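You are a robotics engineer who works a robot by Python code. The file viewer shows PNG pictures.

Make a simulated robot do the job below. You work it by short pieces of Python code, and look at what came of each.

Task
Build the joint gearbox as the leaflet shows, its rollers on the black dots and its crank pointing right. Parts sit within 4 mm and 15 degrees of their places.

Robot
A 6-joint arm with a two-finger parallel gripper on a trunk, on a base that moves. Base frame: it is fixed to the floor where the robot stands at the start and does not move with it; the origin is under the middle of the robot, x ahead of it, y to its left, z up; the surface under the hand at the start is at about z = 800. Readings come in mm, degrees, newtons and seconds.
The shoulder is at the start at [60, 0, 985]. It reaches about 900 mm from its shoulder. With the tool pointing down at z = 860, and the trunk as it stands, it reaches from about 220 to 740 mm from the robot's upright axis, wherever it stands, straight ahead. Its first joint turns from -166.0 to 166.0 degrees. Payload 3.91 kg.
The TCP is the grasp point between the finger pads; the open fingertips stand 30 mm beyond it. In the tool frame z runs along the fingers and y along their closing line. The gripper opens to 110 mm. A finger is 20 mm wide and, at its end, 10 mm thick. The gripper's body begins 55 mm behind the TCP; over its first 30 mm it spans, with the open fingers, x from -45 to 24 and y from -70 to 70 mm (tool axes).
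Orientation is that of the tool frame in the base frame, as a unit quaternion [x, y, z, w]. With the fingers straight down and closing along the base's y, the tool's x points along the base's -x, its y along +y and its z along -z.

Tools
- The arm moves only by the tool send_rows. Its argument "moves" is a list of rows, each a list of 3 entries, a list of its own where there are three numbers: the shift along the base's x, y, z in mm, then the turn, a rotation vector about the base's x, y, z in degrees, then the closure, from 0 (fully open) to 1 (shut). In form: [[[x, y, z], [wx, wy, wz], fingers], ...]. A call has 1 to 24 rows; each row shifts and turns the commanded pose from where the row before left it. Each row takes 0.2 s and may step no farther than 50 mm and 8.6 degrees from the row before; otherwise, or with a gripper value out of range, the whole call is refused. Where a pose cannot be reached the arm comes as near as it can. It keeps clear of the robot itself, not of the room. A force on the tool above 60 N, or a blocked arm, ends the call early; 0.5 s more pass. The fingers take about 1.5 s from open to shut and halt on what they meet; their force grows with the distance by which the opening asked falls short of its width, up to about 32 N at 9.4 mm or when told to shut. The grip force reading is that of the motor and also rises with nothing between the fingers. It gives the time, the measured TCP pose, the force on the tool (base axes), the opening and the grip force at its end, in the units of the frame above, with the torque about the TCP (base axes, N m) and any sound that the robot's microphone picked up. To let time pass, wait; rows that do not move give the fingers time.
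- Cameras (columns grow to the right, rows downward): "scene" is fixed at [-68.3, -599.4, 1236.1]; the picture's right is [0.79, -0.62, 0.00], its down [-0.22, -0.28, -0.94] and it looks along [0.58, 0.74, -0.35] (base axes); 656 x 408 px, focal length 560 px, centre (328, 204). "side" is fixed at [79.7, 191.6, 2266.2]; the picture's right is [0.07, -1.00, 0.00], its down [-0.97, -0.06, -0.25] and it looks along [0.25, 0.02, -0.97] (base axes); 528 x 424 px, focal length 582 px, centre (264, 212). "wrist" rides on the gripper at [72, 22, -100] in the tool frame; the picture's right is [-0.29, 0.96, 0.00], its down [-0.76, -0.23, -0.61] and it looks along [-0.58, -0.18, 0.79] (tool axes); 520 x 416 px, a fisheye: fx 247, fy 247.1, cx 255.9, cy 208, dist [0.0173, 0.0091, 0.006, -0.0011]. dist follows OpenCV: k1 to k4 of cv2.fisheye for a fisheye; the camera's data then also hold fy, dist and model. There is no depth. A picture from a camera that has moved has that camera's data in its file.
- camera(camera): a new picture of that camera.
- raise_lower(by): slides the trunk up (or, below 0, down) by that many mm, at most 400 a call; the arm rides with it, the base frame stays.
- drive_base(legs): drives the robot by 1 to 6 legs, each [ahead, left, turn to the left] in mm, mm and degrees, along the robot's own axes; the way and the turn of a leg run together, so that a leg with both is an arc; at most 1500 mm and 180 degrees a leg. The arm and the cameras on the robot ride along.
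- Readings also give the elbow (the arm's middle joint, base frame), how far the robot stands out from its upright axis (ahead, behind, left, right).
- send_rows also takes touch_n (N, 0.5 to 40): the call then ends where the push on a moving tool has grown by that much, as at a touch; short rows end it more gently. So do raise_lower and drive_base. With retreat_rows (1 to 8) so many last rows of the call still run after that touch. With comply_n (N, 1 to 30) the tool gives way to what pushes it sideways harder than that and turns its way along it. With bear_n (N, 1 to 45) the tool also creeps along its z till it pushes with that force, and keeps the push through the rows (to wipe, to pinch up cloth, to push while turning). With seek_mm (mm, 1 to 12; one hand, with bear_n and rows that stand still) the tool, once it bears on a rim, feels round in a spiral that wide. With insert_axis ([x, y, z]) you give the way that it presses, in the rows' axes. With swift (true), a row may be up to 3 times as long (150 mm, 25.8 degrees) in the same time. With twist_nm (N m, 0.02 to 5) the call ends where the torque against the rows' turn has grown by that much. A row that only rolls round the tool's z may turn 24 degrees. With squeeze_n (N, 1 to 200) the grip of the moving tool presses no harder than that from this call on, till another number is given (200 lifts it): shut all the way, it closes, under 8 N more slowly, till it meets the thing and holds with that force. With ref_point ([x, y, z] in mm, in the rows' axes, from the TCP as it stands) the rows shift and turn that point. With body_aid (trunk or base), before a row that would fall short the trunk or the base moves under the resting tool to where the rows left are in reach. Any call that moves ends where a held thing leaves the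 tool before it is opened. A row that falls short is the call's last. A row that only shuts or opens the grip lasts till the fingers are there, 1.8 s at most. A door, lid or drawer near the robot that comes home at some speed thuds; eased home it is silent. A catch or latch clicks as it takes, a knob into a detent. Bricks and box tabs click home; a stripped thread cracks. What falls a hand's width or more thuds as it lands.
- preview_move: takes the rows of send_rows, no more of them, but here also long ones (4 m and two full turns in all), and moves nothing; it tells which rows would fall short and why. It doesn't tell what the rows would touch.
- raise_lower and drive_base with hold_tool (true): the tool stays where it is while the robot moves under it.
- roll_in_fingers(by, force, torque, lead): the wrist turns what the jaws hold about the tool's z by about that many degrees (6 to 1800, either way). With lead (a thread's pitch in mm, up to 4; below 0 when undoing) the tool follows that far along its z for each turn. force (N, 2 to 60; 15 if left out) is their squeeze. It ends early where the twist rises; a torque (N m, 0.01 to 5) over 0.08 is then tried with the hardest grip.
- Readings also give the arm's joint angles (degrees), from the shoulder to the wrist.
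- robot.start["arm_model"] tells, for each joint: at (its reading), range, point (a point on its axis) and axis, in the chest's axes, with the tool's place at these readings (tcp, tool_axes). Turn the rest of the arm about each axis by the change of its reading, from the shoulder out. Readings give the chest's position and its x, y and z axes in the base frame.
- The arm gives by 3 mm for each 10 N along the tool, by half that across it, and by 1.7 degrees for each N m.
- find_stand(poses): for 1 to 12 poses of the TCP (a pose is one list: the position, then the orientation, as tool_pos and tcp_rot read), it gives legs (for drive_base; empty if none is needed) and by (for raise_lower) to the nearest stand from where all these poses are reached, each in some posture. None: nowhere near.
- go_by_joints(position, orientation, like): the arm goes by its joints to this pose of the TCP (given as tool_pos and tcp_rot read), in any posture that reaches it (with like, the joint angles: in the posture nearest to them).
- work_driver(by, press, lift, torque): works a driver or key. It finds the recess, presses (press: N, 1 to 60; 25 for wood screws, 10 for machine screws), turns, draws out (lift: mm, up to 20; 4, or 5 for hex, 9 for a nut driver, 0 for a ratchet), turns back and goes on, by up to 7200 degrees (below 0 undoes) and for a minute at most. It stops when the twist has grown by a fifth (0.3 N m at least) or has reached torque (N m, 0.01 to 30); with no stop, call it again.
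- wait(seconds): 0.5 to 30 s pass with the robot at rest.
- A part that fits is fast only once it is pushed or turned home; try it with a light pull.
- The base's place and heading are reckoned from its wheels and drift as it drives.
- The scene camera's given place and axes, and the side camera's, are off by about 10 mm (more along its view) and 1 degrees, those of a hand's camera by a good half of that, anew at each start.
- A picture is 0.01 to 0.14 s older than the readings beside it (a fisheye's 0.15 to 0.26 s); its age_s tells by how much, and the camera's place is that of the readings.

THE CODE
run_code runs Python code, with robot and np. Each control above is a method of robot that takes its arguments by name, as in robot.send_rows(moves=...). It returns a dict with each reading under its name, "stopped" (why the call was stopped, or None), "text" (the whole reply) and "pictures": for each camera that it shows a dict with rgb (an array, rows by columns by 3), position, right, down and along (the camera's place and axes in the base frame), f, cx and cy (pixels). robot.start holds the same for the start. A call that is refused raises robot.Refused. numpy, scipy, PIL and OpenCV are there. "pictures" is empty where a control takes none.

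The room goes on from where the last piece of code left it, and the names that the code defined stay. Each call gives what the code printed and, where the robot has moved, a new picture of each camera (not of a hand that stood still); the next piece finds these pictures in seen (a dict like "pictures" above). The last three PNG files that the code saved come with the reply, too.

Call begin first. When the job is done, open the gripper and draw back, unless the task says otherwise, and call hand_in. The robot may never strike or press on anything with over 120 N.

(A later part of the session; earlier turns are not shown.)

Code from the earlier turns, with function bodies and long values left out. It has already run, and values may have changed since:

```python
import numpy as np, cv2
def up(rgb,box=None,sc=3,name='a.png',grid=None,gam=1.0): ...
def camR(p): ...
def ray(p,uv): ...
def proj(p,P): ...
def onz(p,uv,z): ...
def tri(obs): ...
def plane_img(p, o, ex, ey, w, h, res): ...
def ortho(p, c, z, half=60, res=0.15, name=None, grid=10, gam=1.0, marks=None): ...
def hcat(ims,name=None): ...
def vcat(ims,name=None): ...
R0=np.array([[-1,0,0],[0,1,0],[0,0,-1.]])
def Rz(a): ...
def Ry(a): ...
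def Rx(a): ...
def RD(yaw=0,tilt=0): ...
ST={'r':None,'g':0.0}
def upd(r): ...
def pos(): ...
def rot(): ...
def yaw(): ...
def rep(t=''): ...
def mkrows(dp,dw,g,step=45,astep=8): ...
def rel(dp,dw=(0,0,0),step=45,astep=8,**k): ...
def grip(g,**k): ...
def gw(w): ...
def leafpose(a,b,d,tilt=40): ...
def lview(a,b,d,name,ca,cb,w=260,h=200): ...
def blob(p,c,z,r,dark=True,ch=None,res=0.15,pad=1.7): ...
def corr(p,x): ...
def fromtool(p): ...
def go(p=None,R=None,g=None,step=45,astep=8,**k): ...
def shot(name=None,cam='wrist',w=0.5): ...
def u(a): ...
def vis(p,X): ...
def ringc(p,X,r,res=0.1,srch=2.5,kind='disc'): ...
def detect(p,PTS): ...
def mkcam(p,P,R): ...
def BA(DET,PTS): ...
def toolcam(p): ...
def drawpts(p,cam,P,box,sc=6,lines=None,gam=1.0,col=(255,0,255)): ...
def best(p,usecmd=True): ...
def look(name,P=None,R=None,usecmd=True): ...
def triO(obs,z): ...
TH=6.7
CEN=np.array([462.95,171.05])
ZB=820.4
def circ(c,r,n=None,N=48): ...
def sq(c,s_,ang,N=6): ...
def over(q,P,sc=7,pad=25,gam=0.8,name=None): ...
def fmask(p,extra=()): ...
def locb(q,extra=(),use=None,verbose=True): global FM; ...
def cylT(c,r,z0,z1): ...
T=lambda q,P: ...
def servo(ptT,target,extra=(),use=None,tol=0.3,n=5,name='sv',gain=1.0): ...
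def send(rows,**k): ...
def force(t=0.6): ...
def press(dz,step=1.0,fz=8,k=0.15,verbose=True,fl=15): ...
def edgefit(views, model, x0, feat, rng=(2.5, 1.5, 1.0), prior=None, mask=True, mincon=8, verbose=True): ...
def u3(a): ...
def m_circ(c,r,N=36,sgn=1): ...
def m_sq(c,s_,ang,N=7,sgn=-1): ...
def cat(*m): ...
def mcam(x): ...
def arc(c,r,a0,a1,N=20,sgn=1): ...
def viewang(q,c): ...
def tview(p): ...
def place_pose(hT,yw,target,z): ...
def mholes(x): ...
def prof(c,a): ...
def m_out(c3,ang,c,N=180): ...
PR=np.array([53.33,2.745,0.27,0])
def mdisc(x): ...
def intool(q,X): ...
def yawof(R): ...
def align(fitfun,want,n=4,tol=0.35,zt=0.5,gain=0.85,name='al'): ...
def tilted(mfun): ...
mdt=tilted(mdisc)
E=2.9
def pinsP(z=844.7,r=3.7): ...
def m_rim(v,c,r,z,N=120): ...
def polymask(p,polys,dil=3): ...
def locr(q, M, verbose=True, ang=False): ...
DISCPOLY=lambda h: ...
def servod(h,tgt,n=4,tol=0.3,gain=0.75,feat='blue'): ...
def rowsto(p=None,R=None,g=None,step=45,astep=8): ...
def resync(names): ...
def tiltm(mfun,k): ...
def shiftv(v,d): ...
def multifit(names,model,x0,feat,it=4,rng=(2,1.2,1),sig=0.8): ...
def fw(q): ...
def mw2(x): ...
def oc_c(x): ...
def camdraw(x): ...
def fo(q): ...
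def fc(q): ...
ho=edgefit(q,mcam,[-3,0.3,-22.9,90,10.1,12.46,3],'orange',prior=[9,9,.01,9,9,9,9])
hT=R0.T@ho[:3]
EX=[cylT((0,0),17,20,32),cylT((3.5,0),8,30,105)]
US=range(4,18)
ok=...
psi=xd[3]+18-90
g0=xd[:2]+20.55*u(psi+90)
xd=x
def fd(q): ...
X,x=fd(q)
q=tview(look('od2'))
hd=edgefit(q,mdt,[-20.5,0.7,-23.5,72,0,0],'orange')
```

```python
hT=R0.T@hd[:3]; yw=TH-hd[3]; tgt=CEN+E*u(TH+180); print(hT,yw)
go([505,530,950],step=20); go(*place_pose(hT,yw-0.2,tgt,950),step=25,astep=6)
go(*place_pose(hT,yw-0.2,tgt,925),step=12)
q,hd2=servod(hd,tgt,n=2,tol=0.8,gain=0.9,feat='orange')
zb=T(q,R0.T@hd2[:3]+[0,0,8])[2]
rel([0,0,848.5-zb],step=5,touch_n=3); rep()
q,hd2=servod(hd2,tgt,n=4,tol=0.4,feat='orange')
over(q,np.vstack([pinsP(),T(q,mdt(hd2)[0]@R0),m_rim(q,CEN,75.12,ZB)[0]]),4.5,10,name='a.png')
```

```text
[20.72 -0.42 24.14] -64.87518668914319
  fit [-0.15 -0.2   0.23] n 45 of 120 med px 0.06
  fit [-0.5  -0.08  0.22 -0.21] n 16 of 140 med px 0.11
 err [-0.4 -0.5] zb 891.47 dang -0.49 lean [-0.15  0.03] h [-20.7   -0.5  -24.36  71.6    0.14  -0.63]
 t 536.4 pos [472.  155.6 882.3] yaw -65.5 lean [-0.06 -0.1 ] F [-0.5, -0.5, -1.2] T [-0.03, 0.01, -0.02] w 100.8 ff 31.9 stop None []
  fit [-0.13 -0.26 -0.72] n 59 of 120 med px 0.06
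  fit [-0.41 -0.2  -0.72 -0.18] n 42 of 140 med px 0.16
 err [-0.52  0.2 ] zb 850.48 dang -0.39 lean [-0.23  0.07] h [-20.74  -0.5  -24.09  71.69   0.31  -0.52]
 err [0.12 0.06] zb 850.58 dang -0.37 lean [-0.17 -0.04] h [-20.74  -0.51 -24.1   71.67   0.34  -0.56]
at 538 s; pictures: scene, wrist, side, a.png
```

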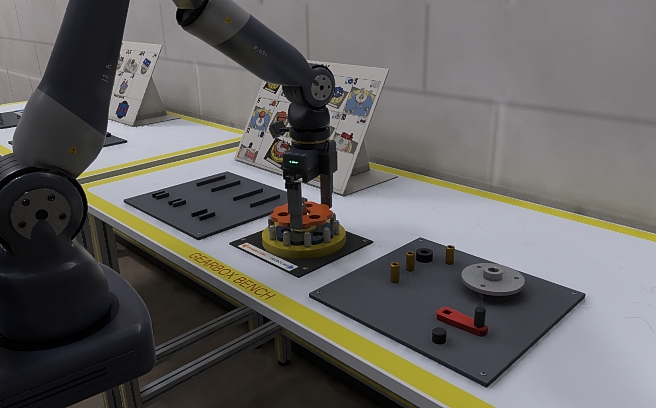

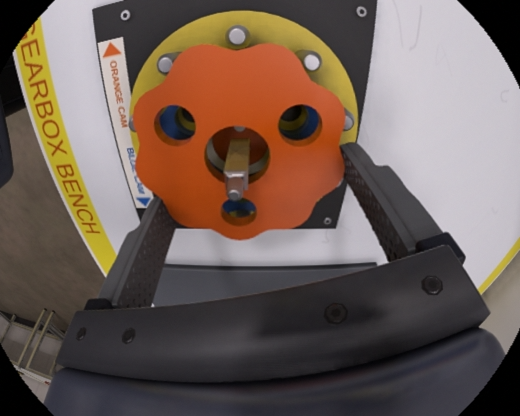

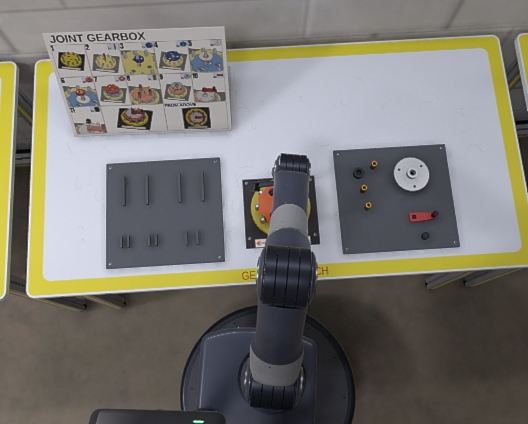

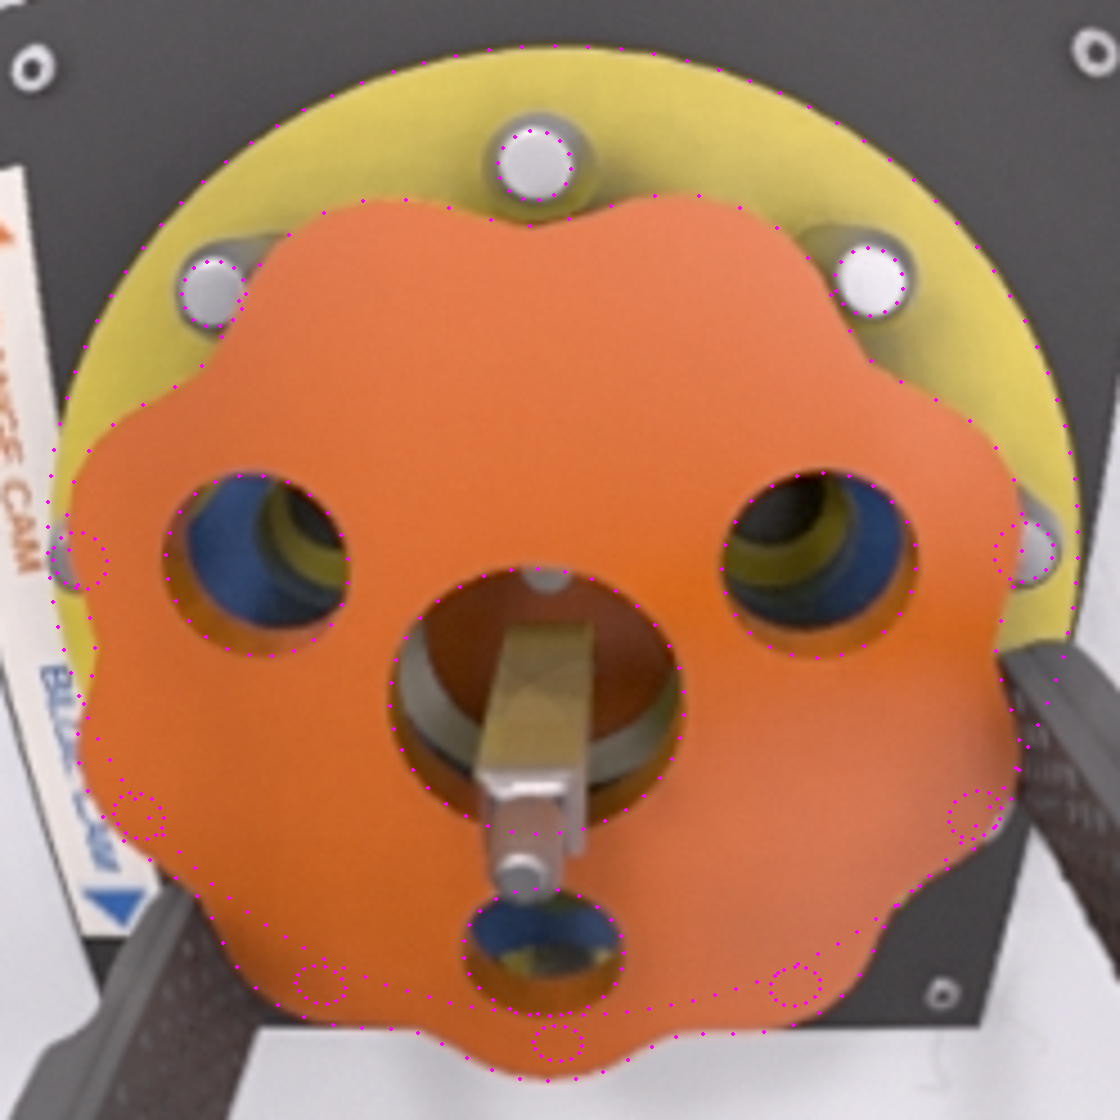

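```python
d=np.cross([0,0,np.radians(0.45)],-(q['R']@hT)); rel([d[0],d[1],-4],[0,0,0.45])
q,hd2=servod(hd2,tgt,n=3,tol=0.4,feat='orange')
ok=press(9,1.0,fz=2.5); print(ok)
q,hd2=servod(hd2,tgt,n=1,feat='orange')
over(q,np.vstack([pinsP(),T(q,mdt(hd2)[0]@R0),m_rim(q,CEN,75.12,ZB)[0]]),4,10,name='a.png')
```

```text
fit [ 0.56  0.46 -1.29] n 59 of 120 med px 0.07
  fit [ 0.19  0.59 -1.27 -0.21] n 51 of 140 med px 0.18
 err [0.25 0.59] zb 847.50 dang 0.13 lean [-0.16 -0.1 ] h [-20.73  -0.47 -24.05  71.68   0.15  -0.61]
 err [ 0.41 -0.34] zb 846.55 dang 0.04 lean [-0.2  -0.07] h [-20.76  -0.48 -24.06  71.68   0.16  -0.69]
 err [0.3  0.18] zb 846.54 dang 0.05 lean [-0.2  -0.07] h [-20.76  -0.47 -24.05  71.67   0.13  -0.65]
  cz 877.0 pos [471.3 156.3 877. ] F [-0.2 -0.5 -0.7] T [-0.04 -0.03  0.  ] w 100.8
  cz 876.0 pos [470.8 156.7 875.8] F [ 0.2  0.4 -2. ] T [-0.03  0.02  0.04] w 100.8
  cz 875.0 pos [471.9 155.  874.2] F [-0.9  0.4 -1.4] T [-0.06  0.01  0.02] w 100.8
  cz 874.0 pos [472.  155.  874.2] F [ 0.3 -0.1 -1.4] T [-0.02 -0.01  0.02] w 100.8
  cz 873.0 pos [471.2 154.1 874. ] F [ 0.5  0.1 -1.6] T [ 0.01 -0.01  0.02] w 100.8
  cz 872.0 pos [473.3 155.6 872. ] F [ 0.2  0.6 -1.6] T [-0.02 -0.03 -0.01] w 100.8
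  cz 871.0 pos [472.5 155.2 871.1] F [ 0.1 -0.7 -1.6] T [-0.03 -0.03  0.02] w 100.8
  cz 870.0 pos [472.2 154.8 870.4] F [-0.7 -1.1 -1.3] T [-0.06  0.03  0.04] w 100.8
  cz 869.0 pos [471.3 155.2 868.3] F [ 0.6 -0.1 -1. ] T [-0.05  0.    0.02] w 100.8
True
  fit [ 0.15 -0.04 -0.83] n 71 of 120 med px 0.07
  fit [-0.07  0.02 -0.65 -0.19] n 101 of 140 med px 0.24
 err [-0.34  0.37] zb 837.27 dang -0.04 lean [-0.22  0.05] h [-20.77  -0.48 -23.91  71.6    0.08  -0.6 ]
at 549 s; pictures: scene, wrist, side, a.png
```

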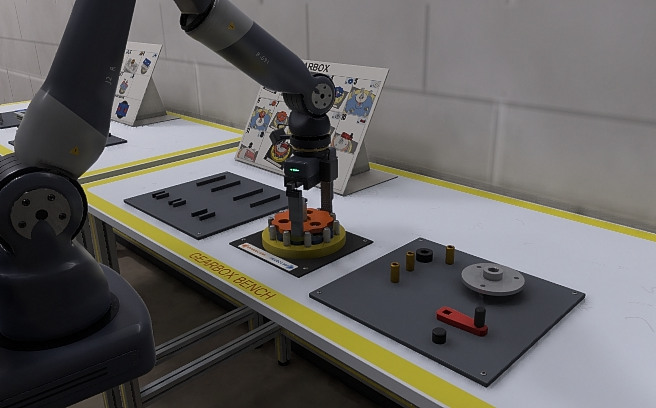

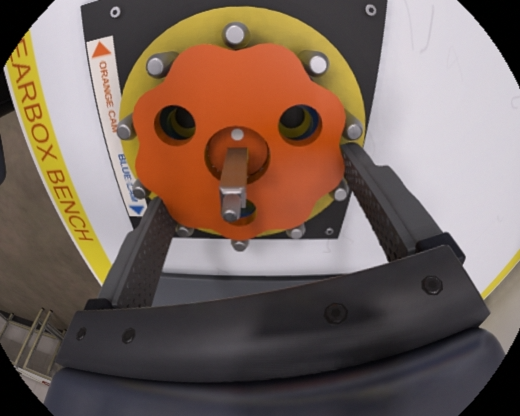

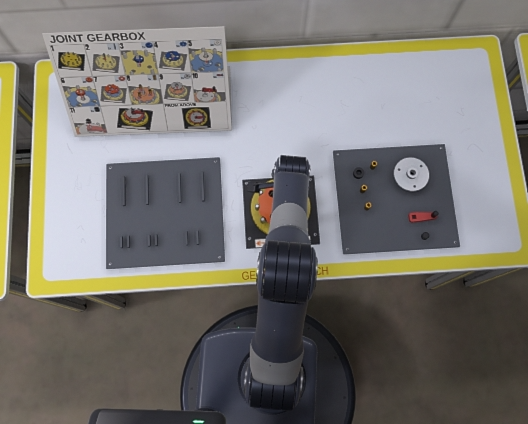

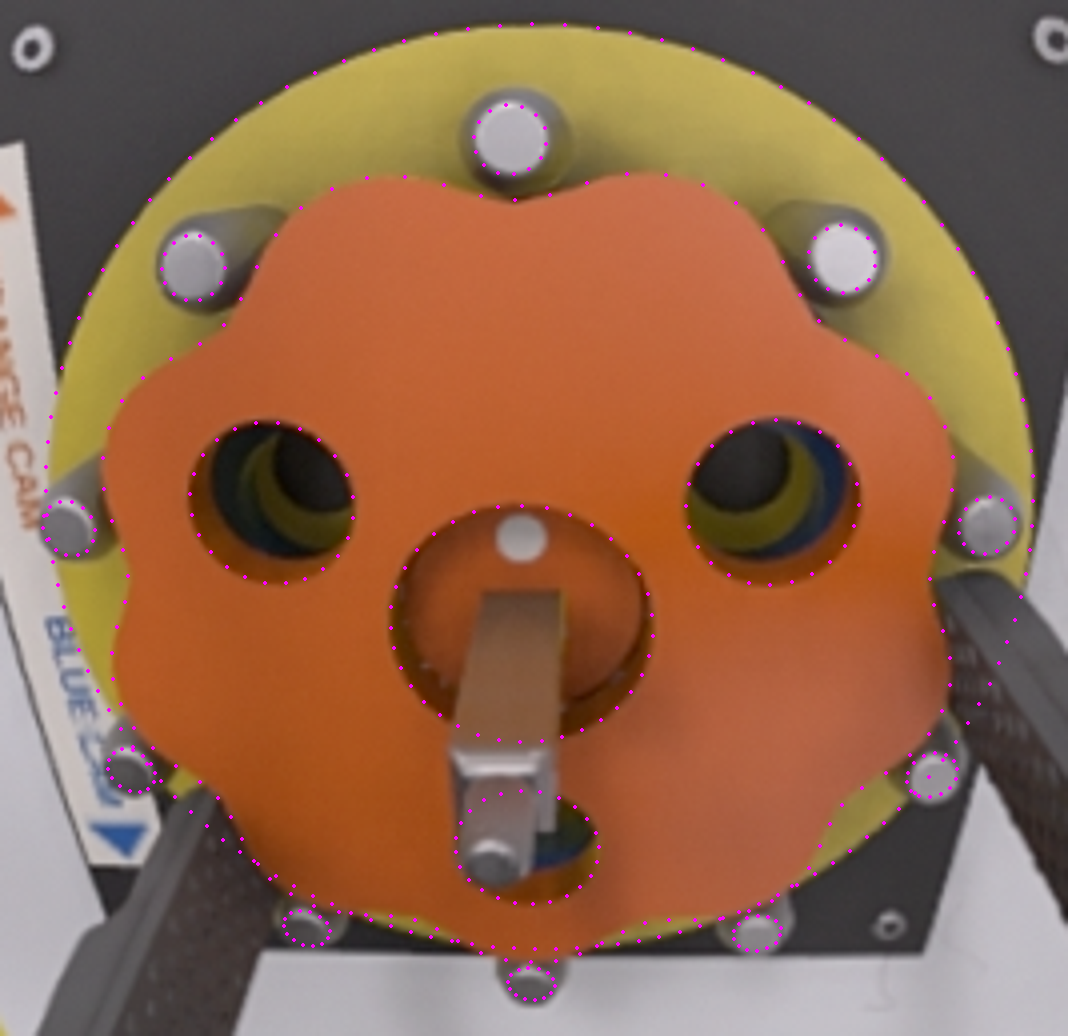

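```python
ok=press(10,1.0,fz=2.5); print(ok)
q,hd2=servod(hd2,tgt,n=1,feat='orange')
over(q,np.vstack([pinsP(),T(q,mdt(hd2)[0]@R0),m_rim(q,CEN,75.12,ZB)[0]]),4,10,name='a.png')
```

```text
cz 868.0 pos [471.7 155.6 868.7] F [ 0.5  0.2 -1.9] T [-0.04 -0.03  0.  ] w 100.8
  cz 867.0 pos [472.3 154.9 866.6] F [ 0.4  0.4 -1.2] T [-0.04 -0.03 -0.01] w 100.8
  cz 866.0 pos [471.9 155.9 865.1] F [ 0.7 -0.1 -1.5] T [-0.02  0.    0.  ] w 100.8
  cz 865.0 pos [471.9 155.9 865.1] F [ 0.5  0.  -2.2] T [-0.02 -0.02  0.01] w 100.8
  cz 864.0 pos [473.7 156.7 865.3] F [-0.2 -1.5 -2.2] T [-0.06 -0.04  0.03] w 100.8
  cz 863.0 pos [472.7 156.1 862.8] F [ 1.6  0.  -0.4] T [-0.01  0.   -0.02] w 100.8
  cz 862.0 pos [472.7 155.9 862.7] F [-0.2  1.1  3.4] T [0.01 0.09 0.03] w 100.8
False
  fit [ 0.92  0.26 -1.22] n 85 of 120 med px 0.08
  fit [ 0.74  0.43 -1.16 -0.04] n 108 of 140 med px 0.26
 err [ 0.29 -0.04] zb 831.32 dang -0.05 lean [-0.26  0.11] h [-20.74  -0.48 -24.    71.65   0.14  -0.38]
at 556 s; pictures: scene, wrist, side, a.png
```

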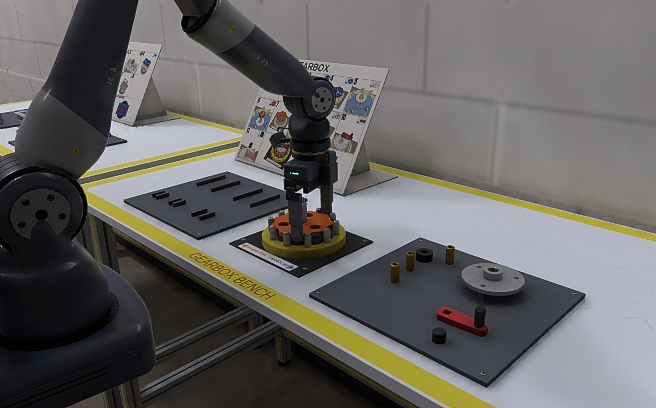

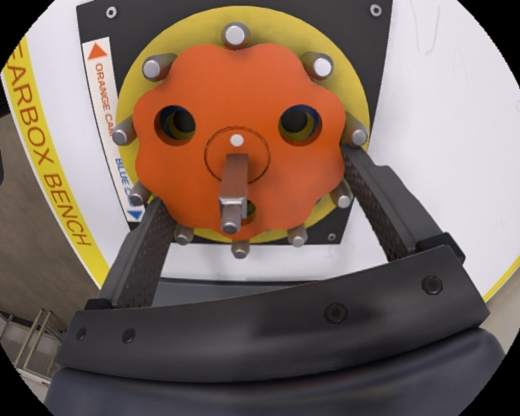

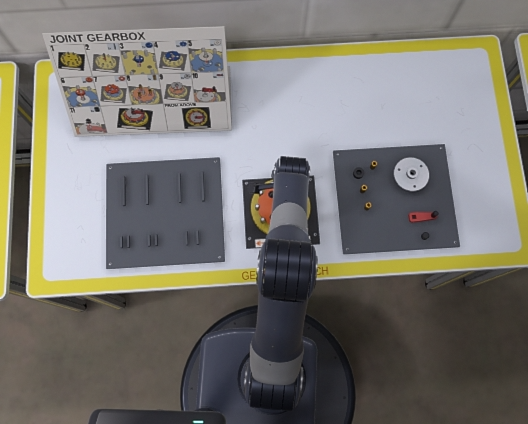

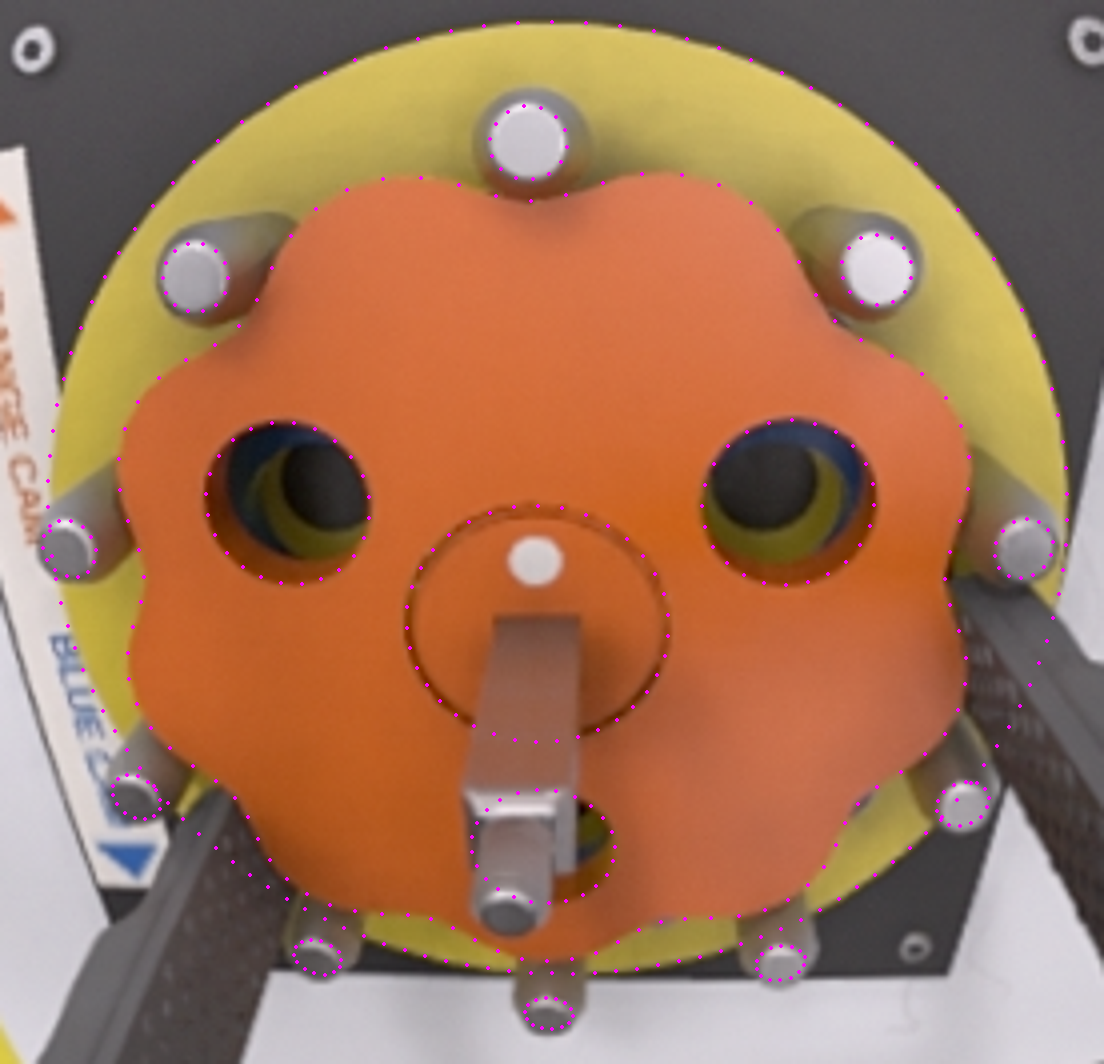

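```python
rel([0,0,1.2]); grip(gw(108)); rel([0,0,20],step=5,touch_n=6); rep(); rel([0,0,60],step=25)
q=locb(look('e3',[CEN[0]+45,CEN[1]-20,938],RD(0)),use=US)
x=edgefit(q,mdt,[*tgt,839.4,TH,0,0],'orange'); print(x[:2]-CEN)
DOT=[CEN+33.7*u(TH+a) for a in (0,120,240)]
ortho(q,CEN,839.4,70,0.15,name='a.png')
grip(gw(30))
go([480,60,940],RD(6))
ROL=[np.array([476.06,-50.57,836.1]),np.array([521.25,-39.2,836.2]),np.array([587.18,-64.69,836.4])]
q=look('ra0',[*ROL[0][:2],885],RD(6))
def mrol(x,v,ro=6.5,ri=4.2):
    va=viewang(v,x); return cat(arc(x[:3],ro,va+80,va+280,20),m_circ(x[:3],ri,24,-1))
x=edgefit(q,lambda y:mrol(y,q,y[3],y[4]),[*ROL[0],6.5,4.2],'R',prior=[9,9,.01,9,9])
hcat([over(q,mrol(x,q,x[3],x[4])[0],14,20),ortho(q,x,836.1,16,0.05,grid=5)],'b.png')
```

```text
t 558.6 pos [471.7 155.4 881.3] yaw -65.1 lean [-0.22 -0.13] F [0.2, -0.1, -0.2] T [0.02, -0.01, 0.04] w 107.8 ff 0.0 stop None []
locb dP [-0.51 -0.24 -0.38] P [508.02 150.6  936.41] P-cmd [ 0.07 -0.45 -1.59] lean [-0.56 -0.11] {4: 0.1, 5: 0.3, 6: 0.3, 7: 0.1, 8: 0.2, 9: 0.2, 12: 0.5, 13: 0.3, 14: 0.3, 15: 0.3, 17: 0.2}
  fit [463.25 173.   838.54   6.63   0.14  -0.02] n 176 of 198 med px 0.14
[0.3  1.95]
  fit [474.93 -50.08 836.1    6.34   4.74] n 44 of 44 med px 0.08
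at 566 s; pictures: scene, wrist, side, a.png, b.png
```

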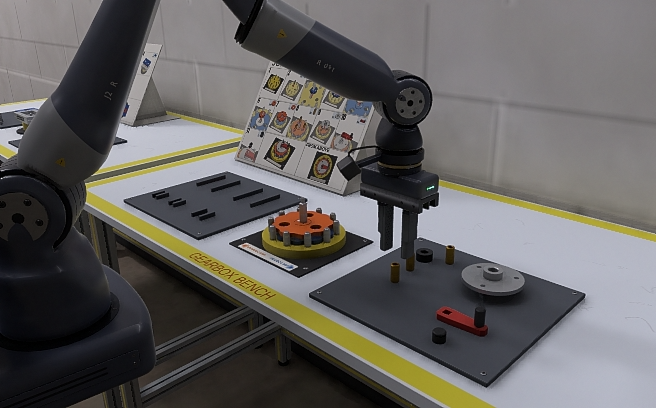

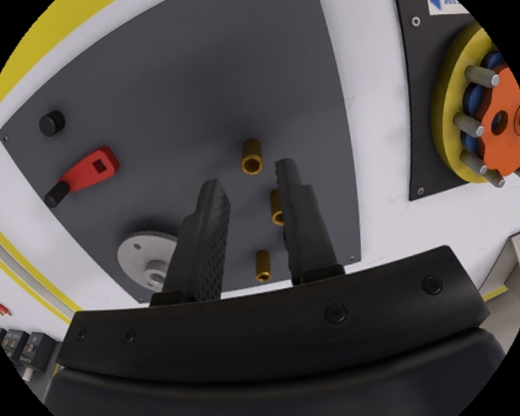

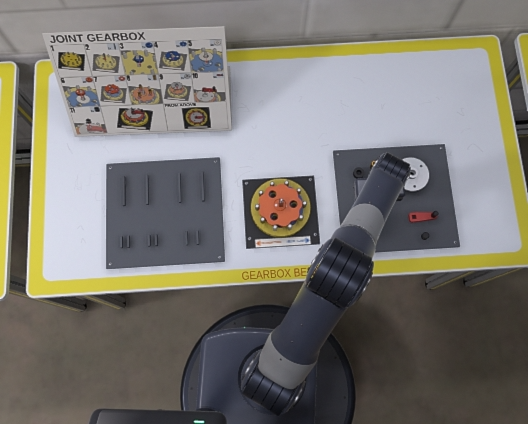

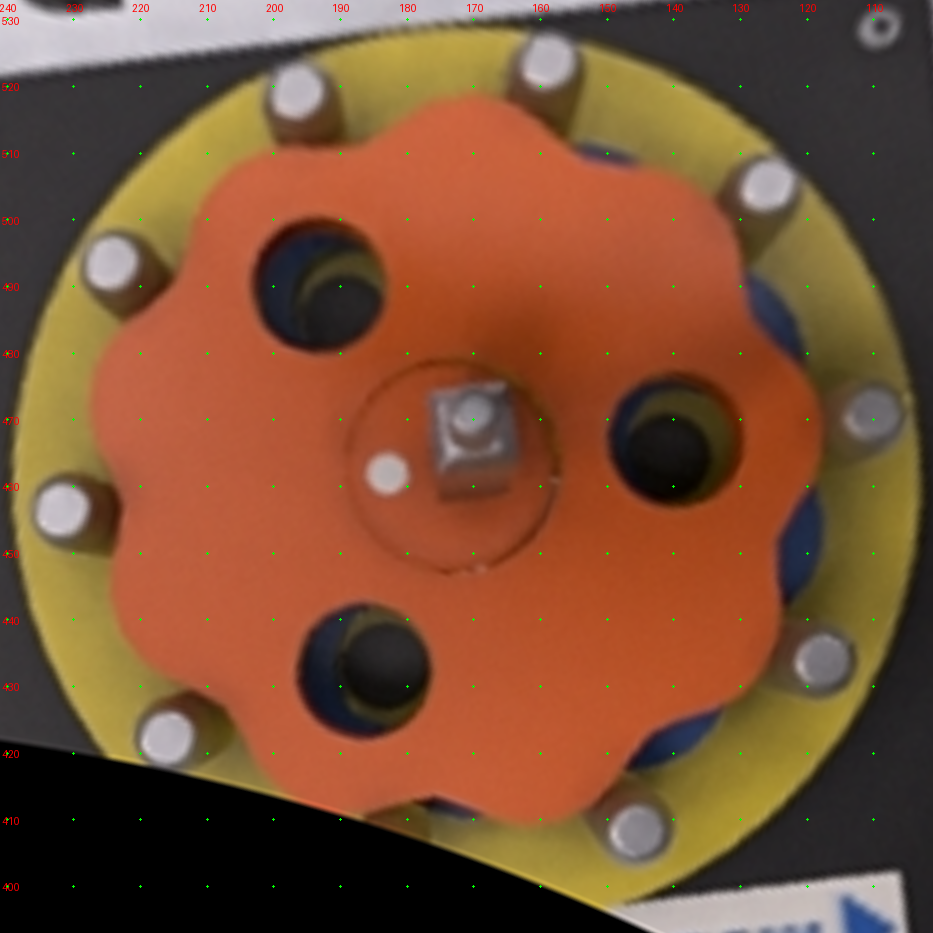

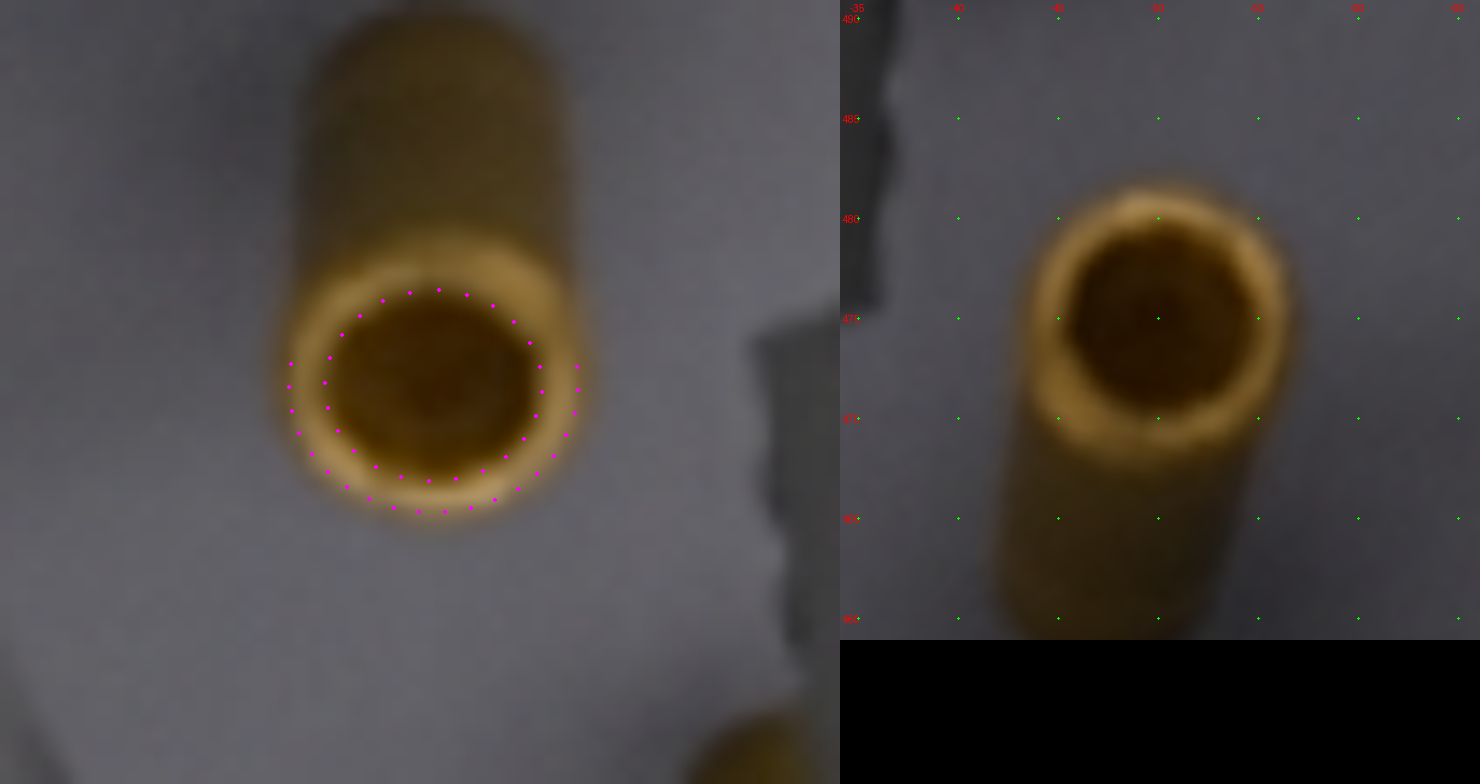

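```python
def fr(q,X0,verbose=False):
    x=edgefit(q,lambda y:mrol(y,q,6.34,4.74),X0,'R',prior=[9,9,.01],verbose=verbose,rng=(2,1,0.7),mask=False); return x,x
def pickroller(X0):
    grip(gw(28))
    go([X0[0],X0[1],885],RD(TH))
    q,x=align(lambda q:fr(q,X0),[0,0.2,36],n=2,tol=0.6,zt=2,gain=0.95)
    rel([0,0,-(intool(q,x)[2]-23.5)],step=2,touch_n=2.5)
    q,x=align(lambda q:fr(q,x),[0,0.2,23],n=4,tol=0.5,zt=0.7,gain=0.7)
    grip(1,squeeze_n=22); rep('gripped')
    q=look('rg'); x,_=fr(q,x); t=intool(q,x); print('in tool',t)
    rel([0,0,10],step=3); rel([0,0,25],step=12)
    q=tview(look('rh')); h,_=fr(q,R0@t,True)
    return R0.T@h,over(q,np.vstack([mrol(h,q,6.34,4.74)[0],circ(h-[0,0,27],6.9)]),10,25)
hT,im=pickroller(np.array([475,-50.1,836.1])); im.save('a.png')
```

```text
in tool [-0.46 -0.95 49.45] yaw 6.43 lean [-0.2   0.05] [476.18 -51.05 836.1 ]
 in tool [-0.11 -0.14 36.42] yaw 6.48 lean [-0.35  0.12] [476.09 -51.09 836.1 ]
 in tool [-0.93 -0.35 23.45] yaw 6.46 lean [-0.27 -0.03] [475.97 -51.29 836.1 ]
 in tool [ 1.17  0.82 23.03] yaw 6.38 lean [-0.32  0.07] [475.46 -50.76 836.1 ]
 in tool [-0.41  0.24 22.4 ] yaw 6.39 lean [-0.22  0.07] [475.92 -50.45 836.1 ]
gripped t 576.0 pos [475.9 -49.7 859.1] yaw 6.5 lean [ 0.01 -0.23] F [0.3, 0.4, 1.0] T [0.0, -0.02, 0.01] w 13.2 ff 19.2 stop None []
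in tool [-0.83  0.1  23.14]
  fit [  0.82   0.19 -23.14] n 29 of 44 med px 0.23
at 579 s; pictures: scene, wrist, side, a.png
```

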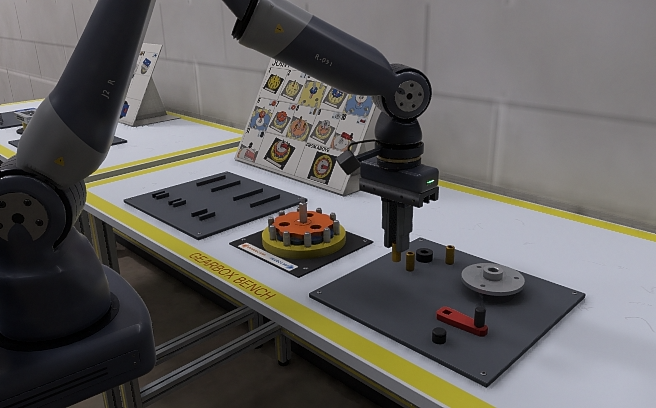

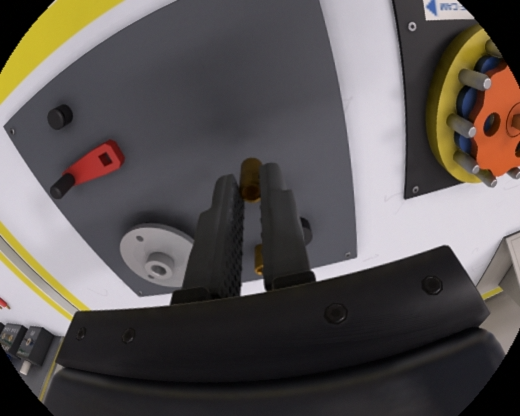

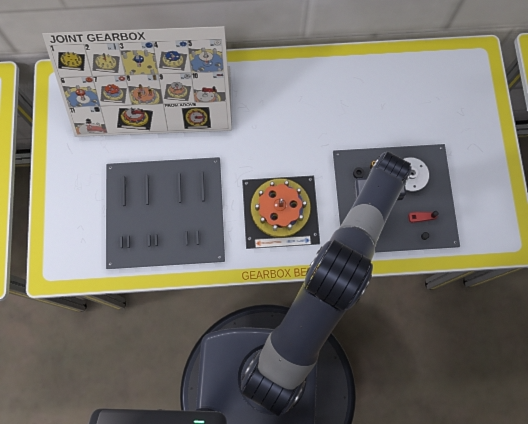

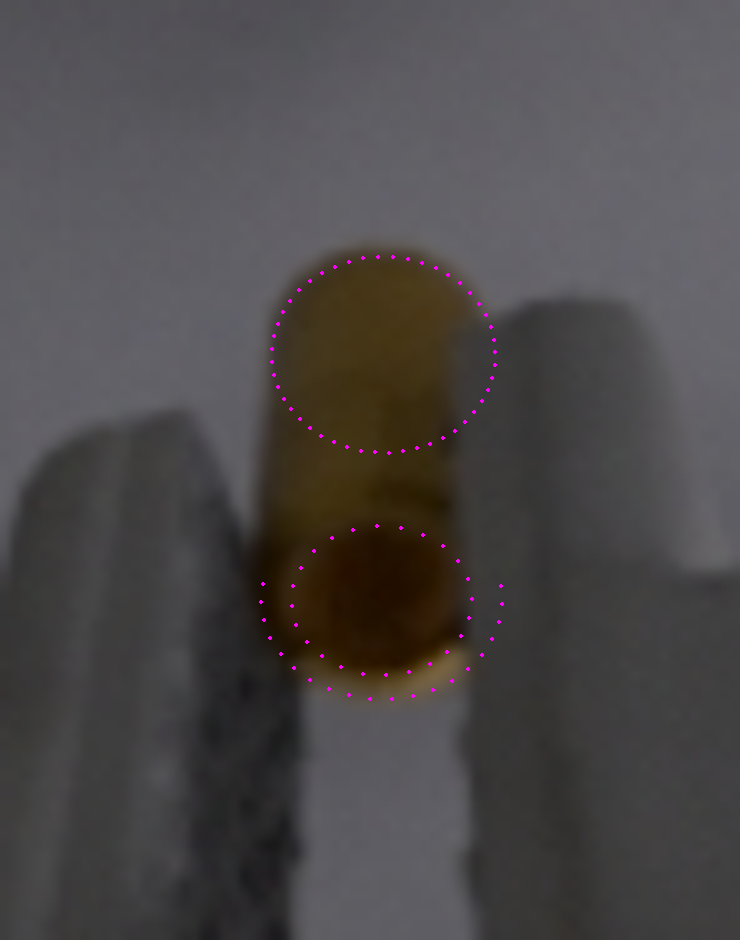

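```python
def rollerview(q,bT,k):
    return over(q,np.vstack([T(q,circ(bT,6.9)),circ([*(DOT[k]+E*u(TH+180)),839.4],10.1),circ([*(DOT[k]+E*u(TH)),828.4],10.1,N=24)]),10,25)
def hover_roller(bT,k,yw):
    global EX
    go([ST['cp'][0],ST['cp'][1],950]); go(*place_pose(bT,yw,DOT[k],950),step=35); go(*place_pose(bT,yw,DOT[k],902),step=8,touch_n=3)
    EX=[cylT(bT[:2],8,20,54)]
    q=servo(bT,DOT[k]+0.4*u(TH+180),EX,use=US,n=2,tol=0.5,gain=0.9)
    rel([0,0,843-T(q,bT)[2]],step=2,touch_n=3)
    q=servo(bT,DOT[k]+0.4*u(TH+180),EX,use=US,n=3,tol=0.5,gain=0.7)
    x=edgefit(q,mdisc,[*tgt,839.4,TH],'orange',prior=[9,9,.3,9]); print('disc off',x[:2]-CEN)
    return q
bT=np.array([hT[0]+0.3,hT[1],52.0])
q=hover_roller(bT,1,TH); rollerview(q,bT,1).save('a.png')
```

```text
servo err [ 0.67 -0.31] z 850.18 lean [-0.07 -0.2 ] P-cmd [-0.65  0.9   0.18]
 servo err [-0.41  0.05] z 850.3 lean [-0.22 -0.28] P-cmd [-0.04  0.88  0.3 ]
 servo err [-0.54  1.28] z 842.6 lean [-0.11 -0.26] P-cmd [-0.01 -0.37 -0.1 ]
 servo err [-0.55  0.19] z 842.98 lean [-0.17 -0.29] P-cmd [ 0.44 -0.14  0.28]
 servo err [0.88 0.73] z 843.4 lean [-0.15 -0.29] P-cmd [-0.63 -0.81  0.7 ]
  fit [463.24 172.86 838.99   6.53] n 138 of 198 med px 0.20
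disc off [0.29 1.81]
at 590 s; pictures: scene, wrist, side, a.png
```

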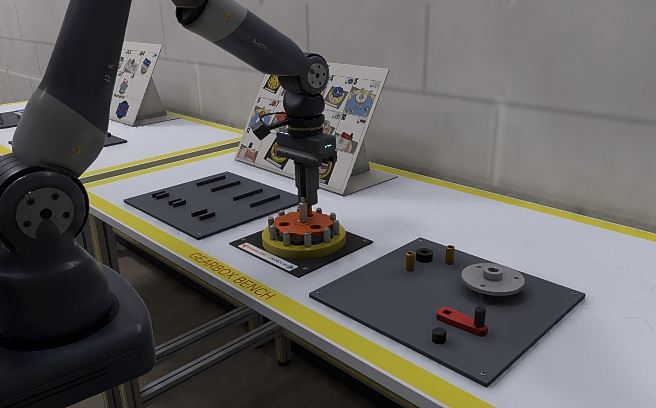

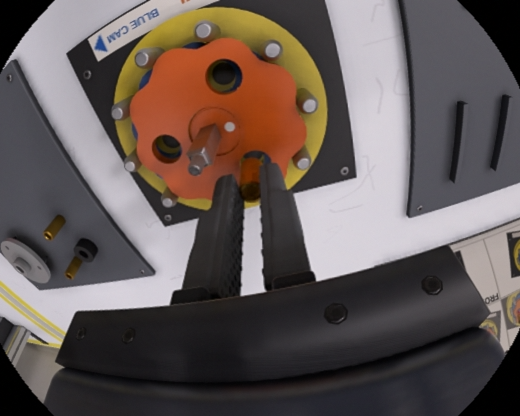

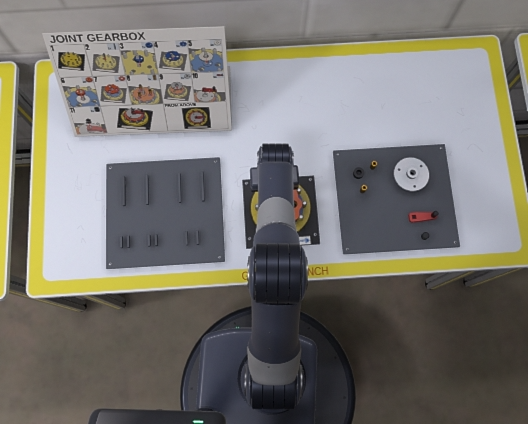

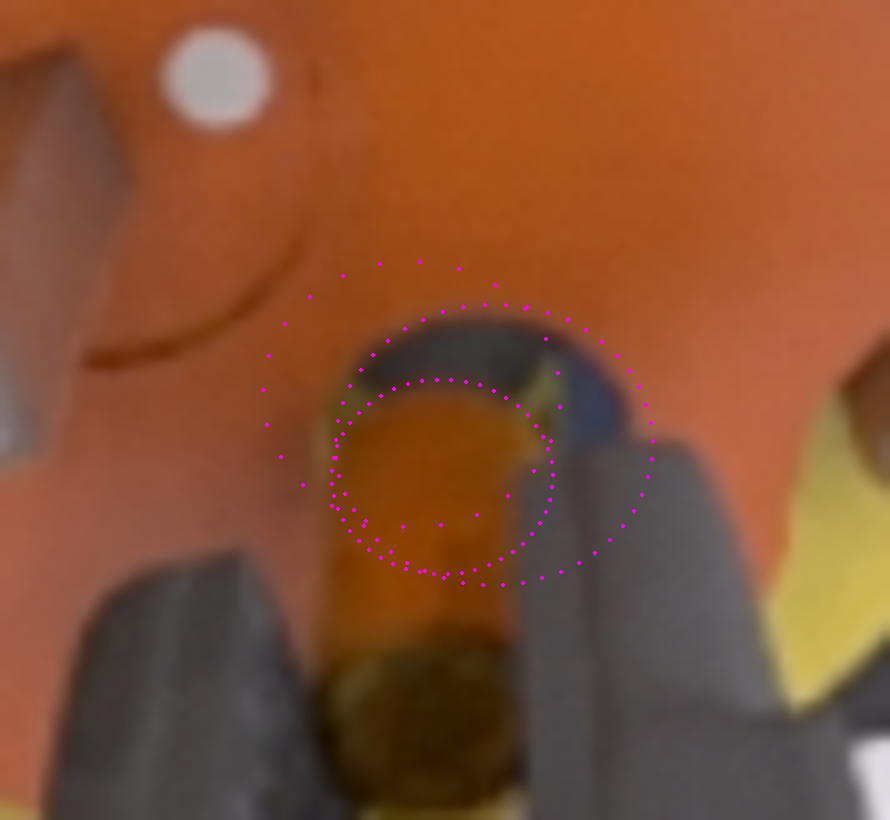

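```python
rel([0.7,-0.2,0])
ok=press(27,1.5,fz=2.5); print(ok)
q=servo(bT,DOT[1],EX,use=US,n=1); rollerview(q,bT,1).save('a.png')
```

```text
cz 893.2 pos [488.9 191.1 893.6] F [0.3 0.6 0.9] T [ 0.   -0.01 -0.01] w 13.2
  cz 891.7 pos [489.6 191.1 891.5] F [-0.1  0.4 -0.1] T [-0.01  0.01  0.01] w 13.2
  cz 890.2 pos [489.  191.9 890.9] F [-0.1 -0.9 -0.2] T [-0.01  0.01 -0.03] w 13.2
  cz 888.7 pos [490.2 192.7 889.1] F [ 0.4 -0.5  0. ] T [0.01 0.   0.02] w 13.2
  cz 887.2 pos [491.9 191.8 888.3] F [ 0.7 -1.  -0.9] T [0.02 0.   0.01] w 13.2
  cz 885.7 pos [489.1 192.3 886.1] F [-0.3 -0.1  0.2] T [-0.02  0.    0.02] w 13.2
  cz 884.2 pos [489.2 191.4 884.5] F [-0.3 -0.2  0. ] T [ 0.    0.   -0.02] w 13.2
  cz 882.7 pos [489.3 192.4 882.1] F [ 0.9 -0.5 -0.5] T [ 0.01  0.   -0.03] w 13.2
  cz 881.2 pos [490.1 191.6 881.1] F [ 0.3 -0.3 -0.2] T [-0.01 -0.01  0.01] w 13.2
  cz 879.7 pos [490.6 192.9 879.8] F [-0.6  0.3  1. ] T [ 0.02 -0.02  0.01] w 13.2
  cz 878.2 pos [490.5 189.6 878. ] F [0.6 0.4 0.3] T [ 0.02 -0.02  0.  ] w 13.2
  cz 876.7 pos [490.8 191.8 877. ] F [-1.  -0.5 -0.8] T [ 0.   -0.02 -0.02] w 13.2
  cz 875.2 pos [491.8 193.1 873.6] F [ 0.2  0.5 -1.1] T [ 0.05 -0.04  0.01] w 13.2
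  cz 873.7 pos [489.6 191.5 873.2] F [-0.8 -0.3  0.1] T [0.02 0.03 0.01] w 13.2
  cz 872.2 pos [491.2 190.7 871.5] F [0.3 0.4 0. ] T [ 0.01 -0.01  0.  ] w 13.2
  cz 870.7 pos [491.2 190.6 871.5] F [0.4 0.3 0.7] T [ 0.03 -0.01  0.  ] w 13.2
  cz 869.2 pos [491.2 191.2 871.5] F [ 0.  -1.9  3.5] T [-0.05  0.02  0.  ] w 13.2
False
 servo err [-0.82  0.14] z 819.75 lean [-0.03 -0.29] P-cmd [ 0.32 -0.14  2.55]
at 606 s; pictures: scene, wrist, side, a.png
```

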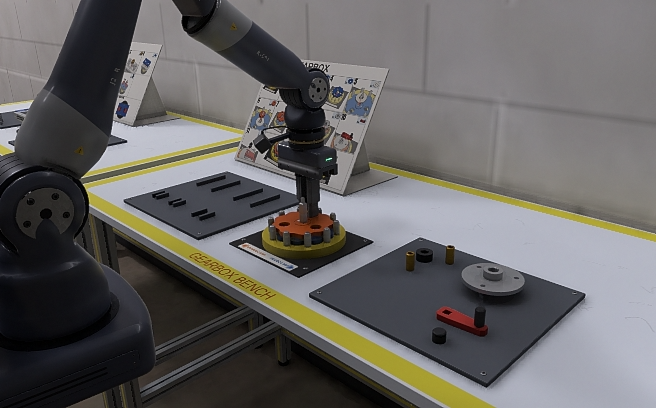

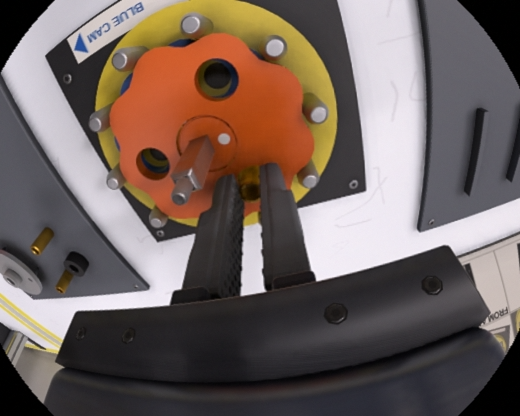

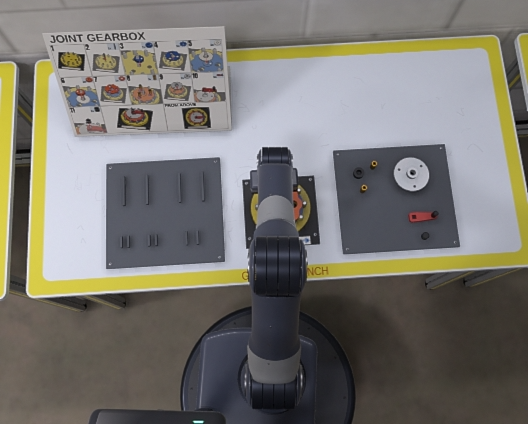

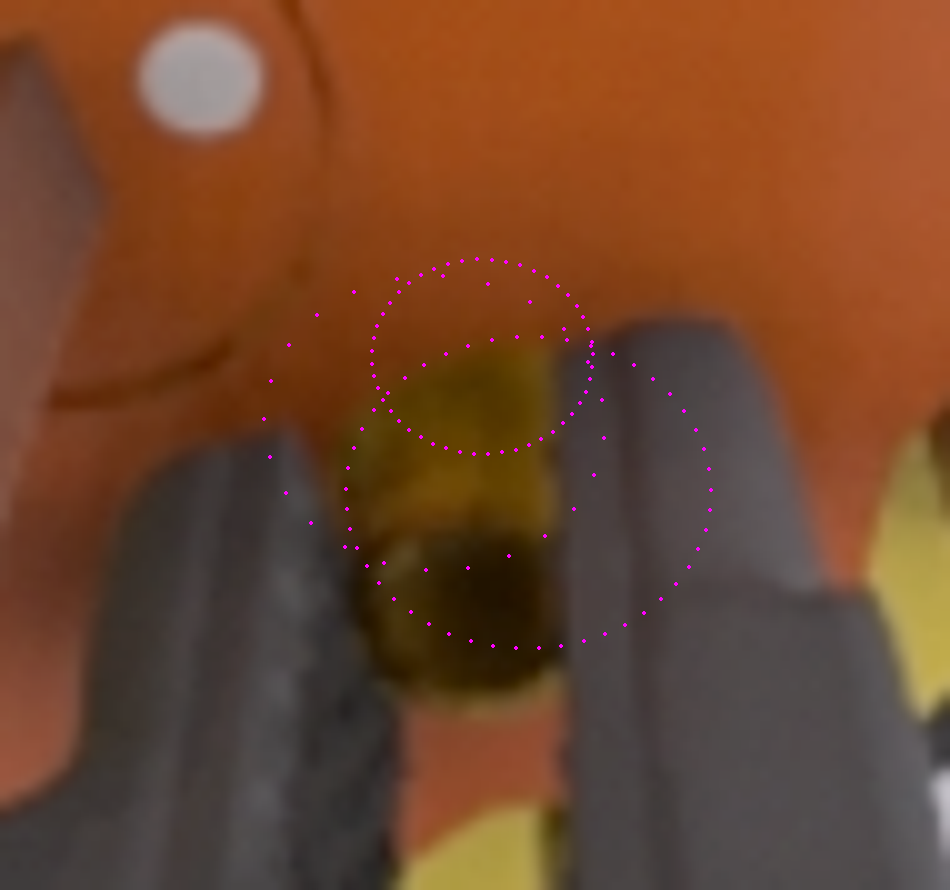

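```python
def finish_roller(bT,k):
    rel([0,0,2.6])
    q=servo(bT,DOT[k],EX,use=US,n=4,tol=0.45,gain=0.7); print(force())
    grip(gw(21)); rel([0,0,14],step=3,touch_n=4); rel([0,0,66],step=25)
finish_roller(bT,1)
go([500,0,950])
hT,im1=pickroller(ROL[1]+[0,0,-0.1])
bT=np.array([hT[0]+0.3,hT[1],hT[2]+28.3])
q=hover_roller(bT,2,TH); hcat([im1,rollerview(q,bT,2)],'a.png')
```

```text
servo err [-0.69 -0.66] z 820.12 lean [-0.13 -0.3 ] P-cmd [0.28 0.67 0.32]
 servo err [-0.27 -0.05] z 820.26 lean [-0.06 -0.27] P-cmd [0.28 0.49 0.46]
(array([ 0.3, -0.1,  0.2]), array([0.02, 0.  , 0.04]))
 in tool [-2.2  -2.18 48.43] yaw 6.47 lean [-0.27 -0.13] [522.31 -40.84 836.1 ]
 in tool [ 0.55 -0.32 37.03] yaw 6.47 lean [-0.15 -0.28] [522.7  -40.77 836.1 ]
 in tool [ 2.74  0.45 23.38] yaw 6.43 lean [-0.23 -0.13] [521.28 -40.39 836.1 ]
 in tool [ 0.99 -0.18 23.08] yaw 6.44 lean [-0.25 -0.18] [521.57 -40.38 836.1 ]
 in tool [ 0.46  1.39 23.09] yaw 6.54 lean [-0.18 -0.19] [521.97 -39.97 836.1 ]
 in tool [-0.07  1.55 22.27] yaw 6.52 lean [-0.33 -0.16] [521.2 -39.9 836.1]
gripped t 624.1 pos [522.  -40.7 858.1] yaw 6.4 lean [-0.34 -0.02] F [-0.6, -0.1, 1.3] T [0.03, -0.01, -0.04] w 13.1 ff 19.3 stop None []
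in tool [ 0.12  0.05 22.34]
  fit [  0.01   0.23 -22.34] n 32 of 44 med px 0.25
 servo err [-0.23  0.4 ] z 850.85 lean [-0.4 -0.1] P-cmd [ 0.54  0.08 -0.51]
 servo err [-1.52  0.8 ] z 843.53 lean [-0.36 -0.09] P-cmd [ 1.79 -0.33  0.02]
 servo err [-0.17  0.48] z 843.48 lean [-0.35 -0.19] P-cmd [ 1.49 -0.48 -0.03]
 servo err [-0.16  0.48] z 843.51 lean [-0.33 -0.19] P-cmd [ 1.59 -0.82  0.  ]
  fit [463.18 173.22 839.13   6.78] n 75 of 198 med px 0.22
disc off [0.23 2.17]
at 637 s; pictures: scene, wrist, side, a.png
```

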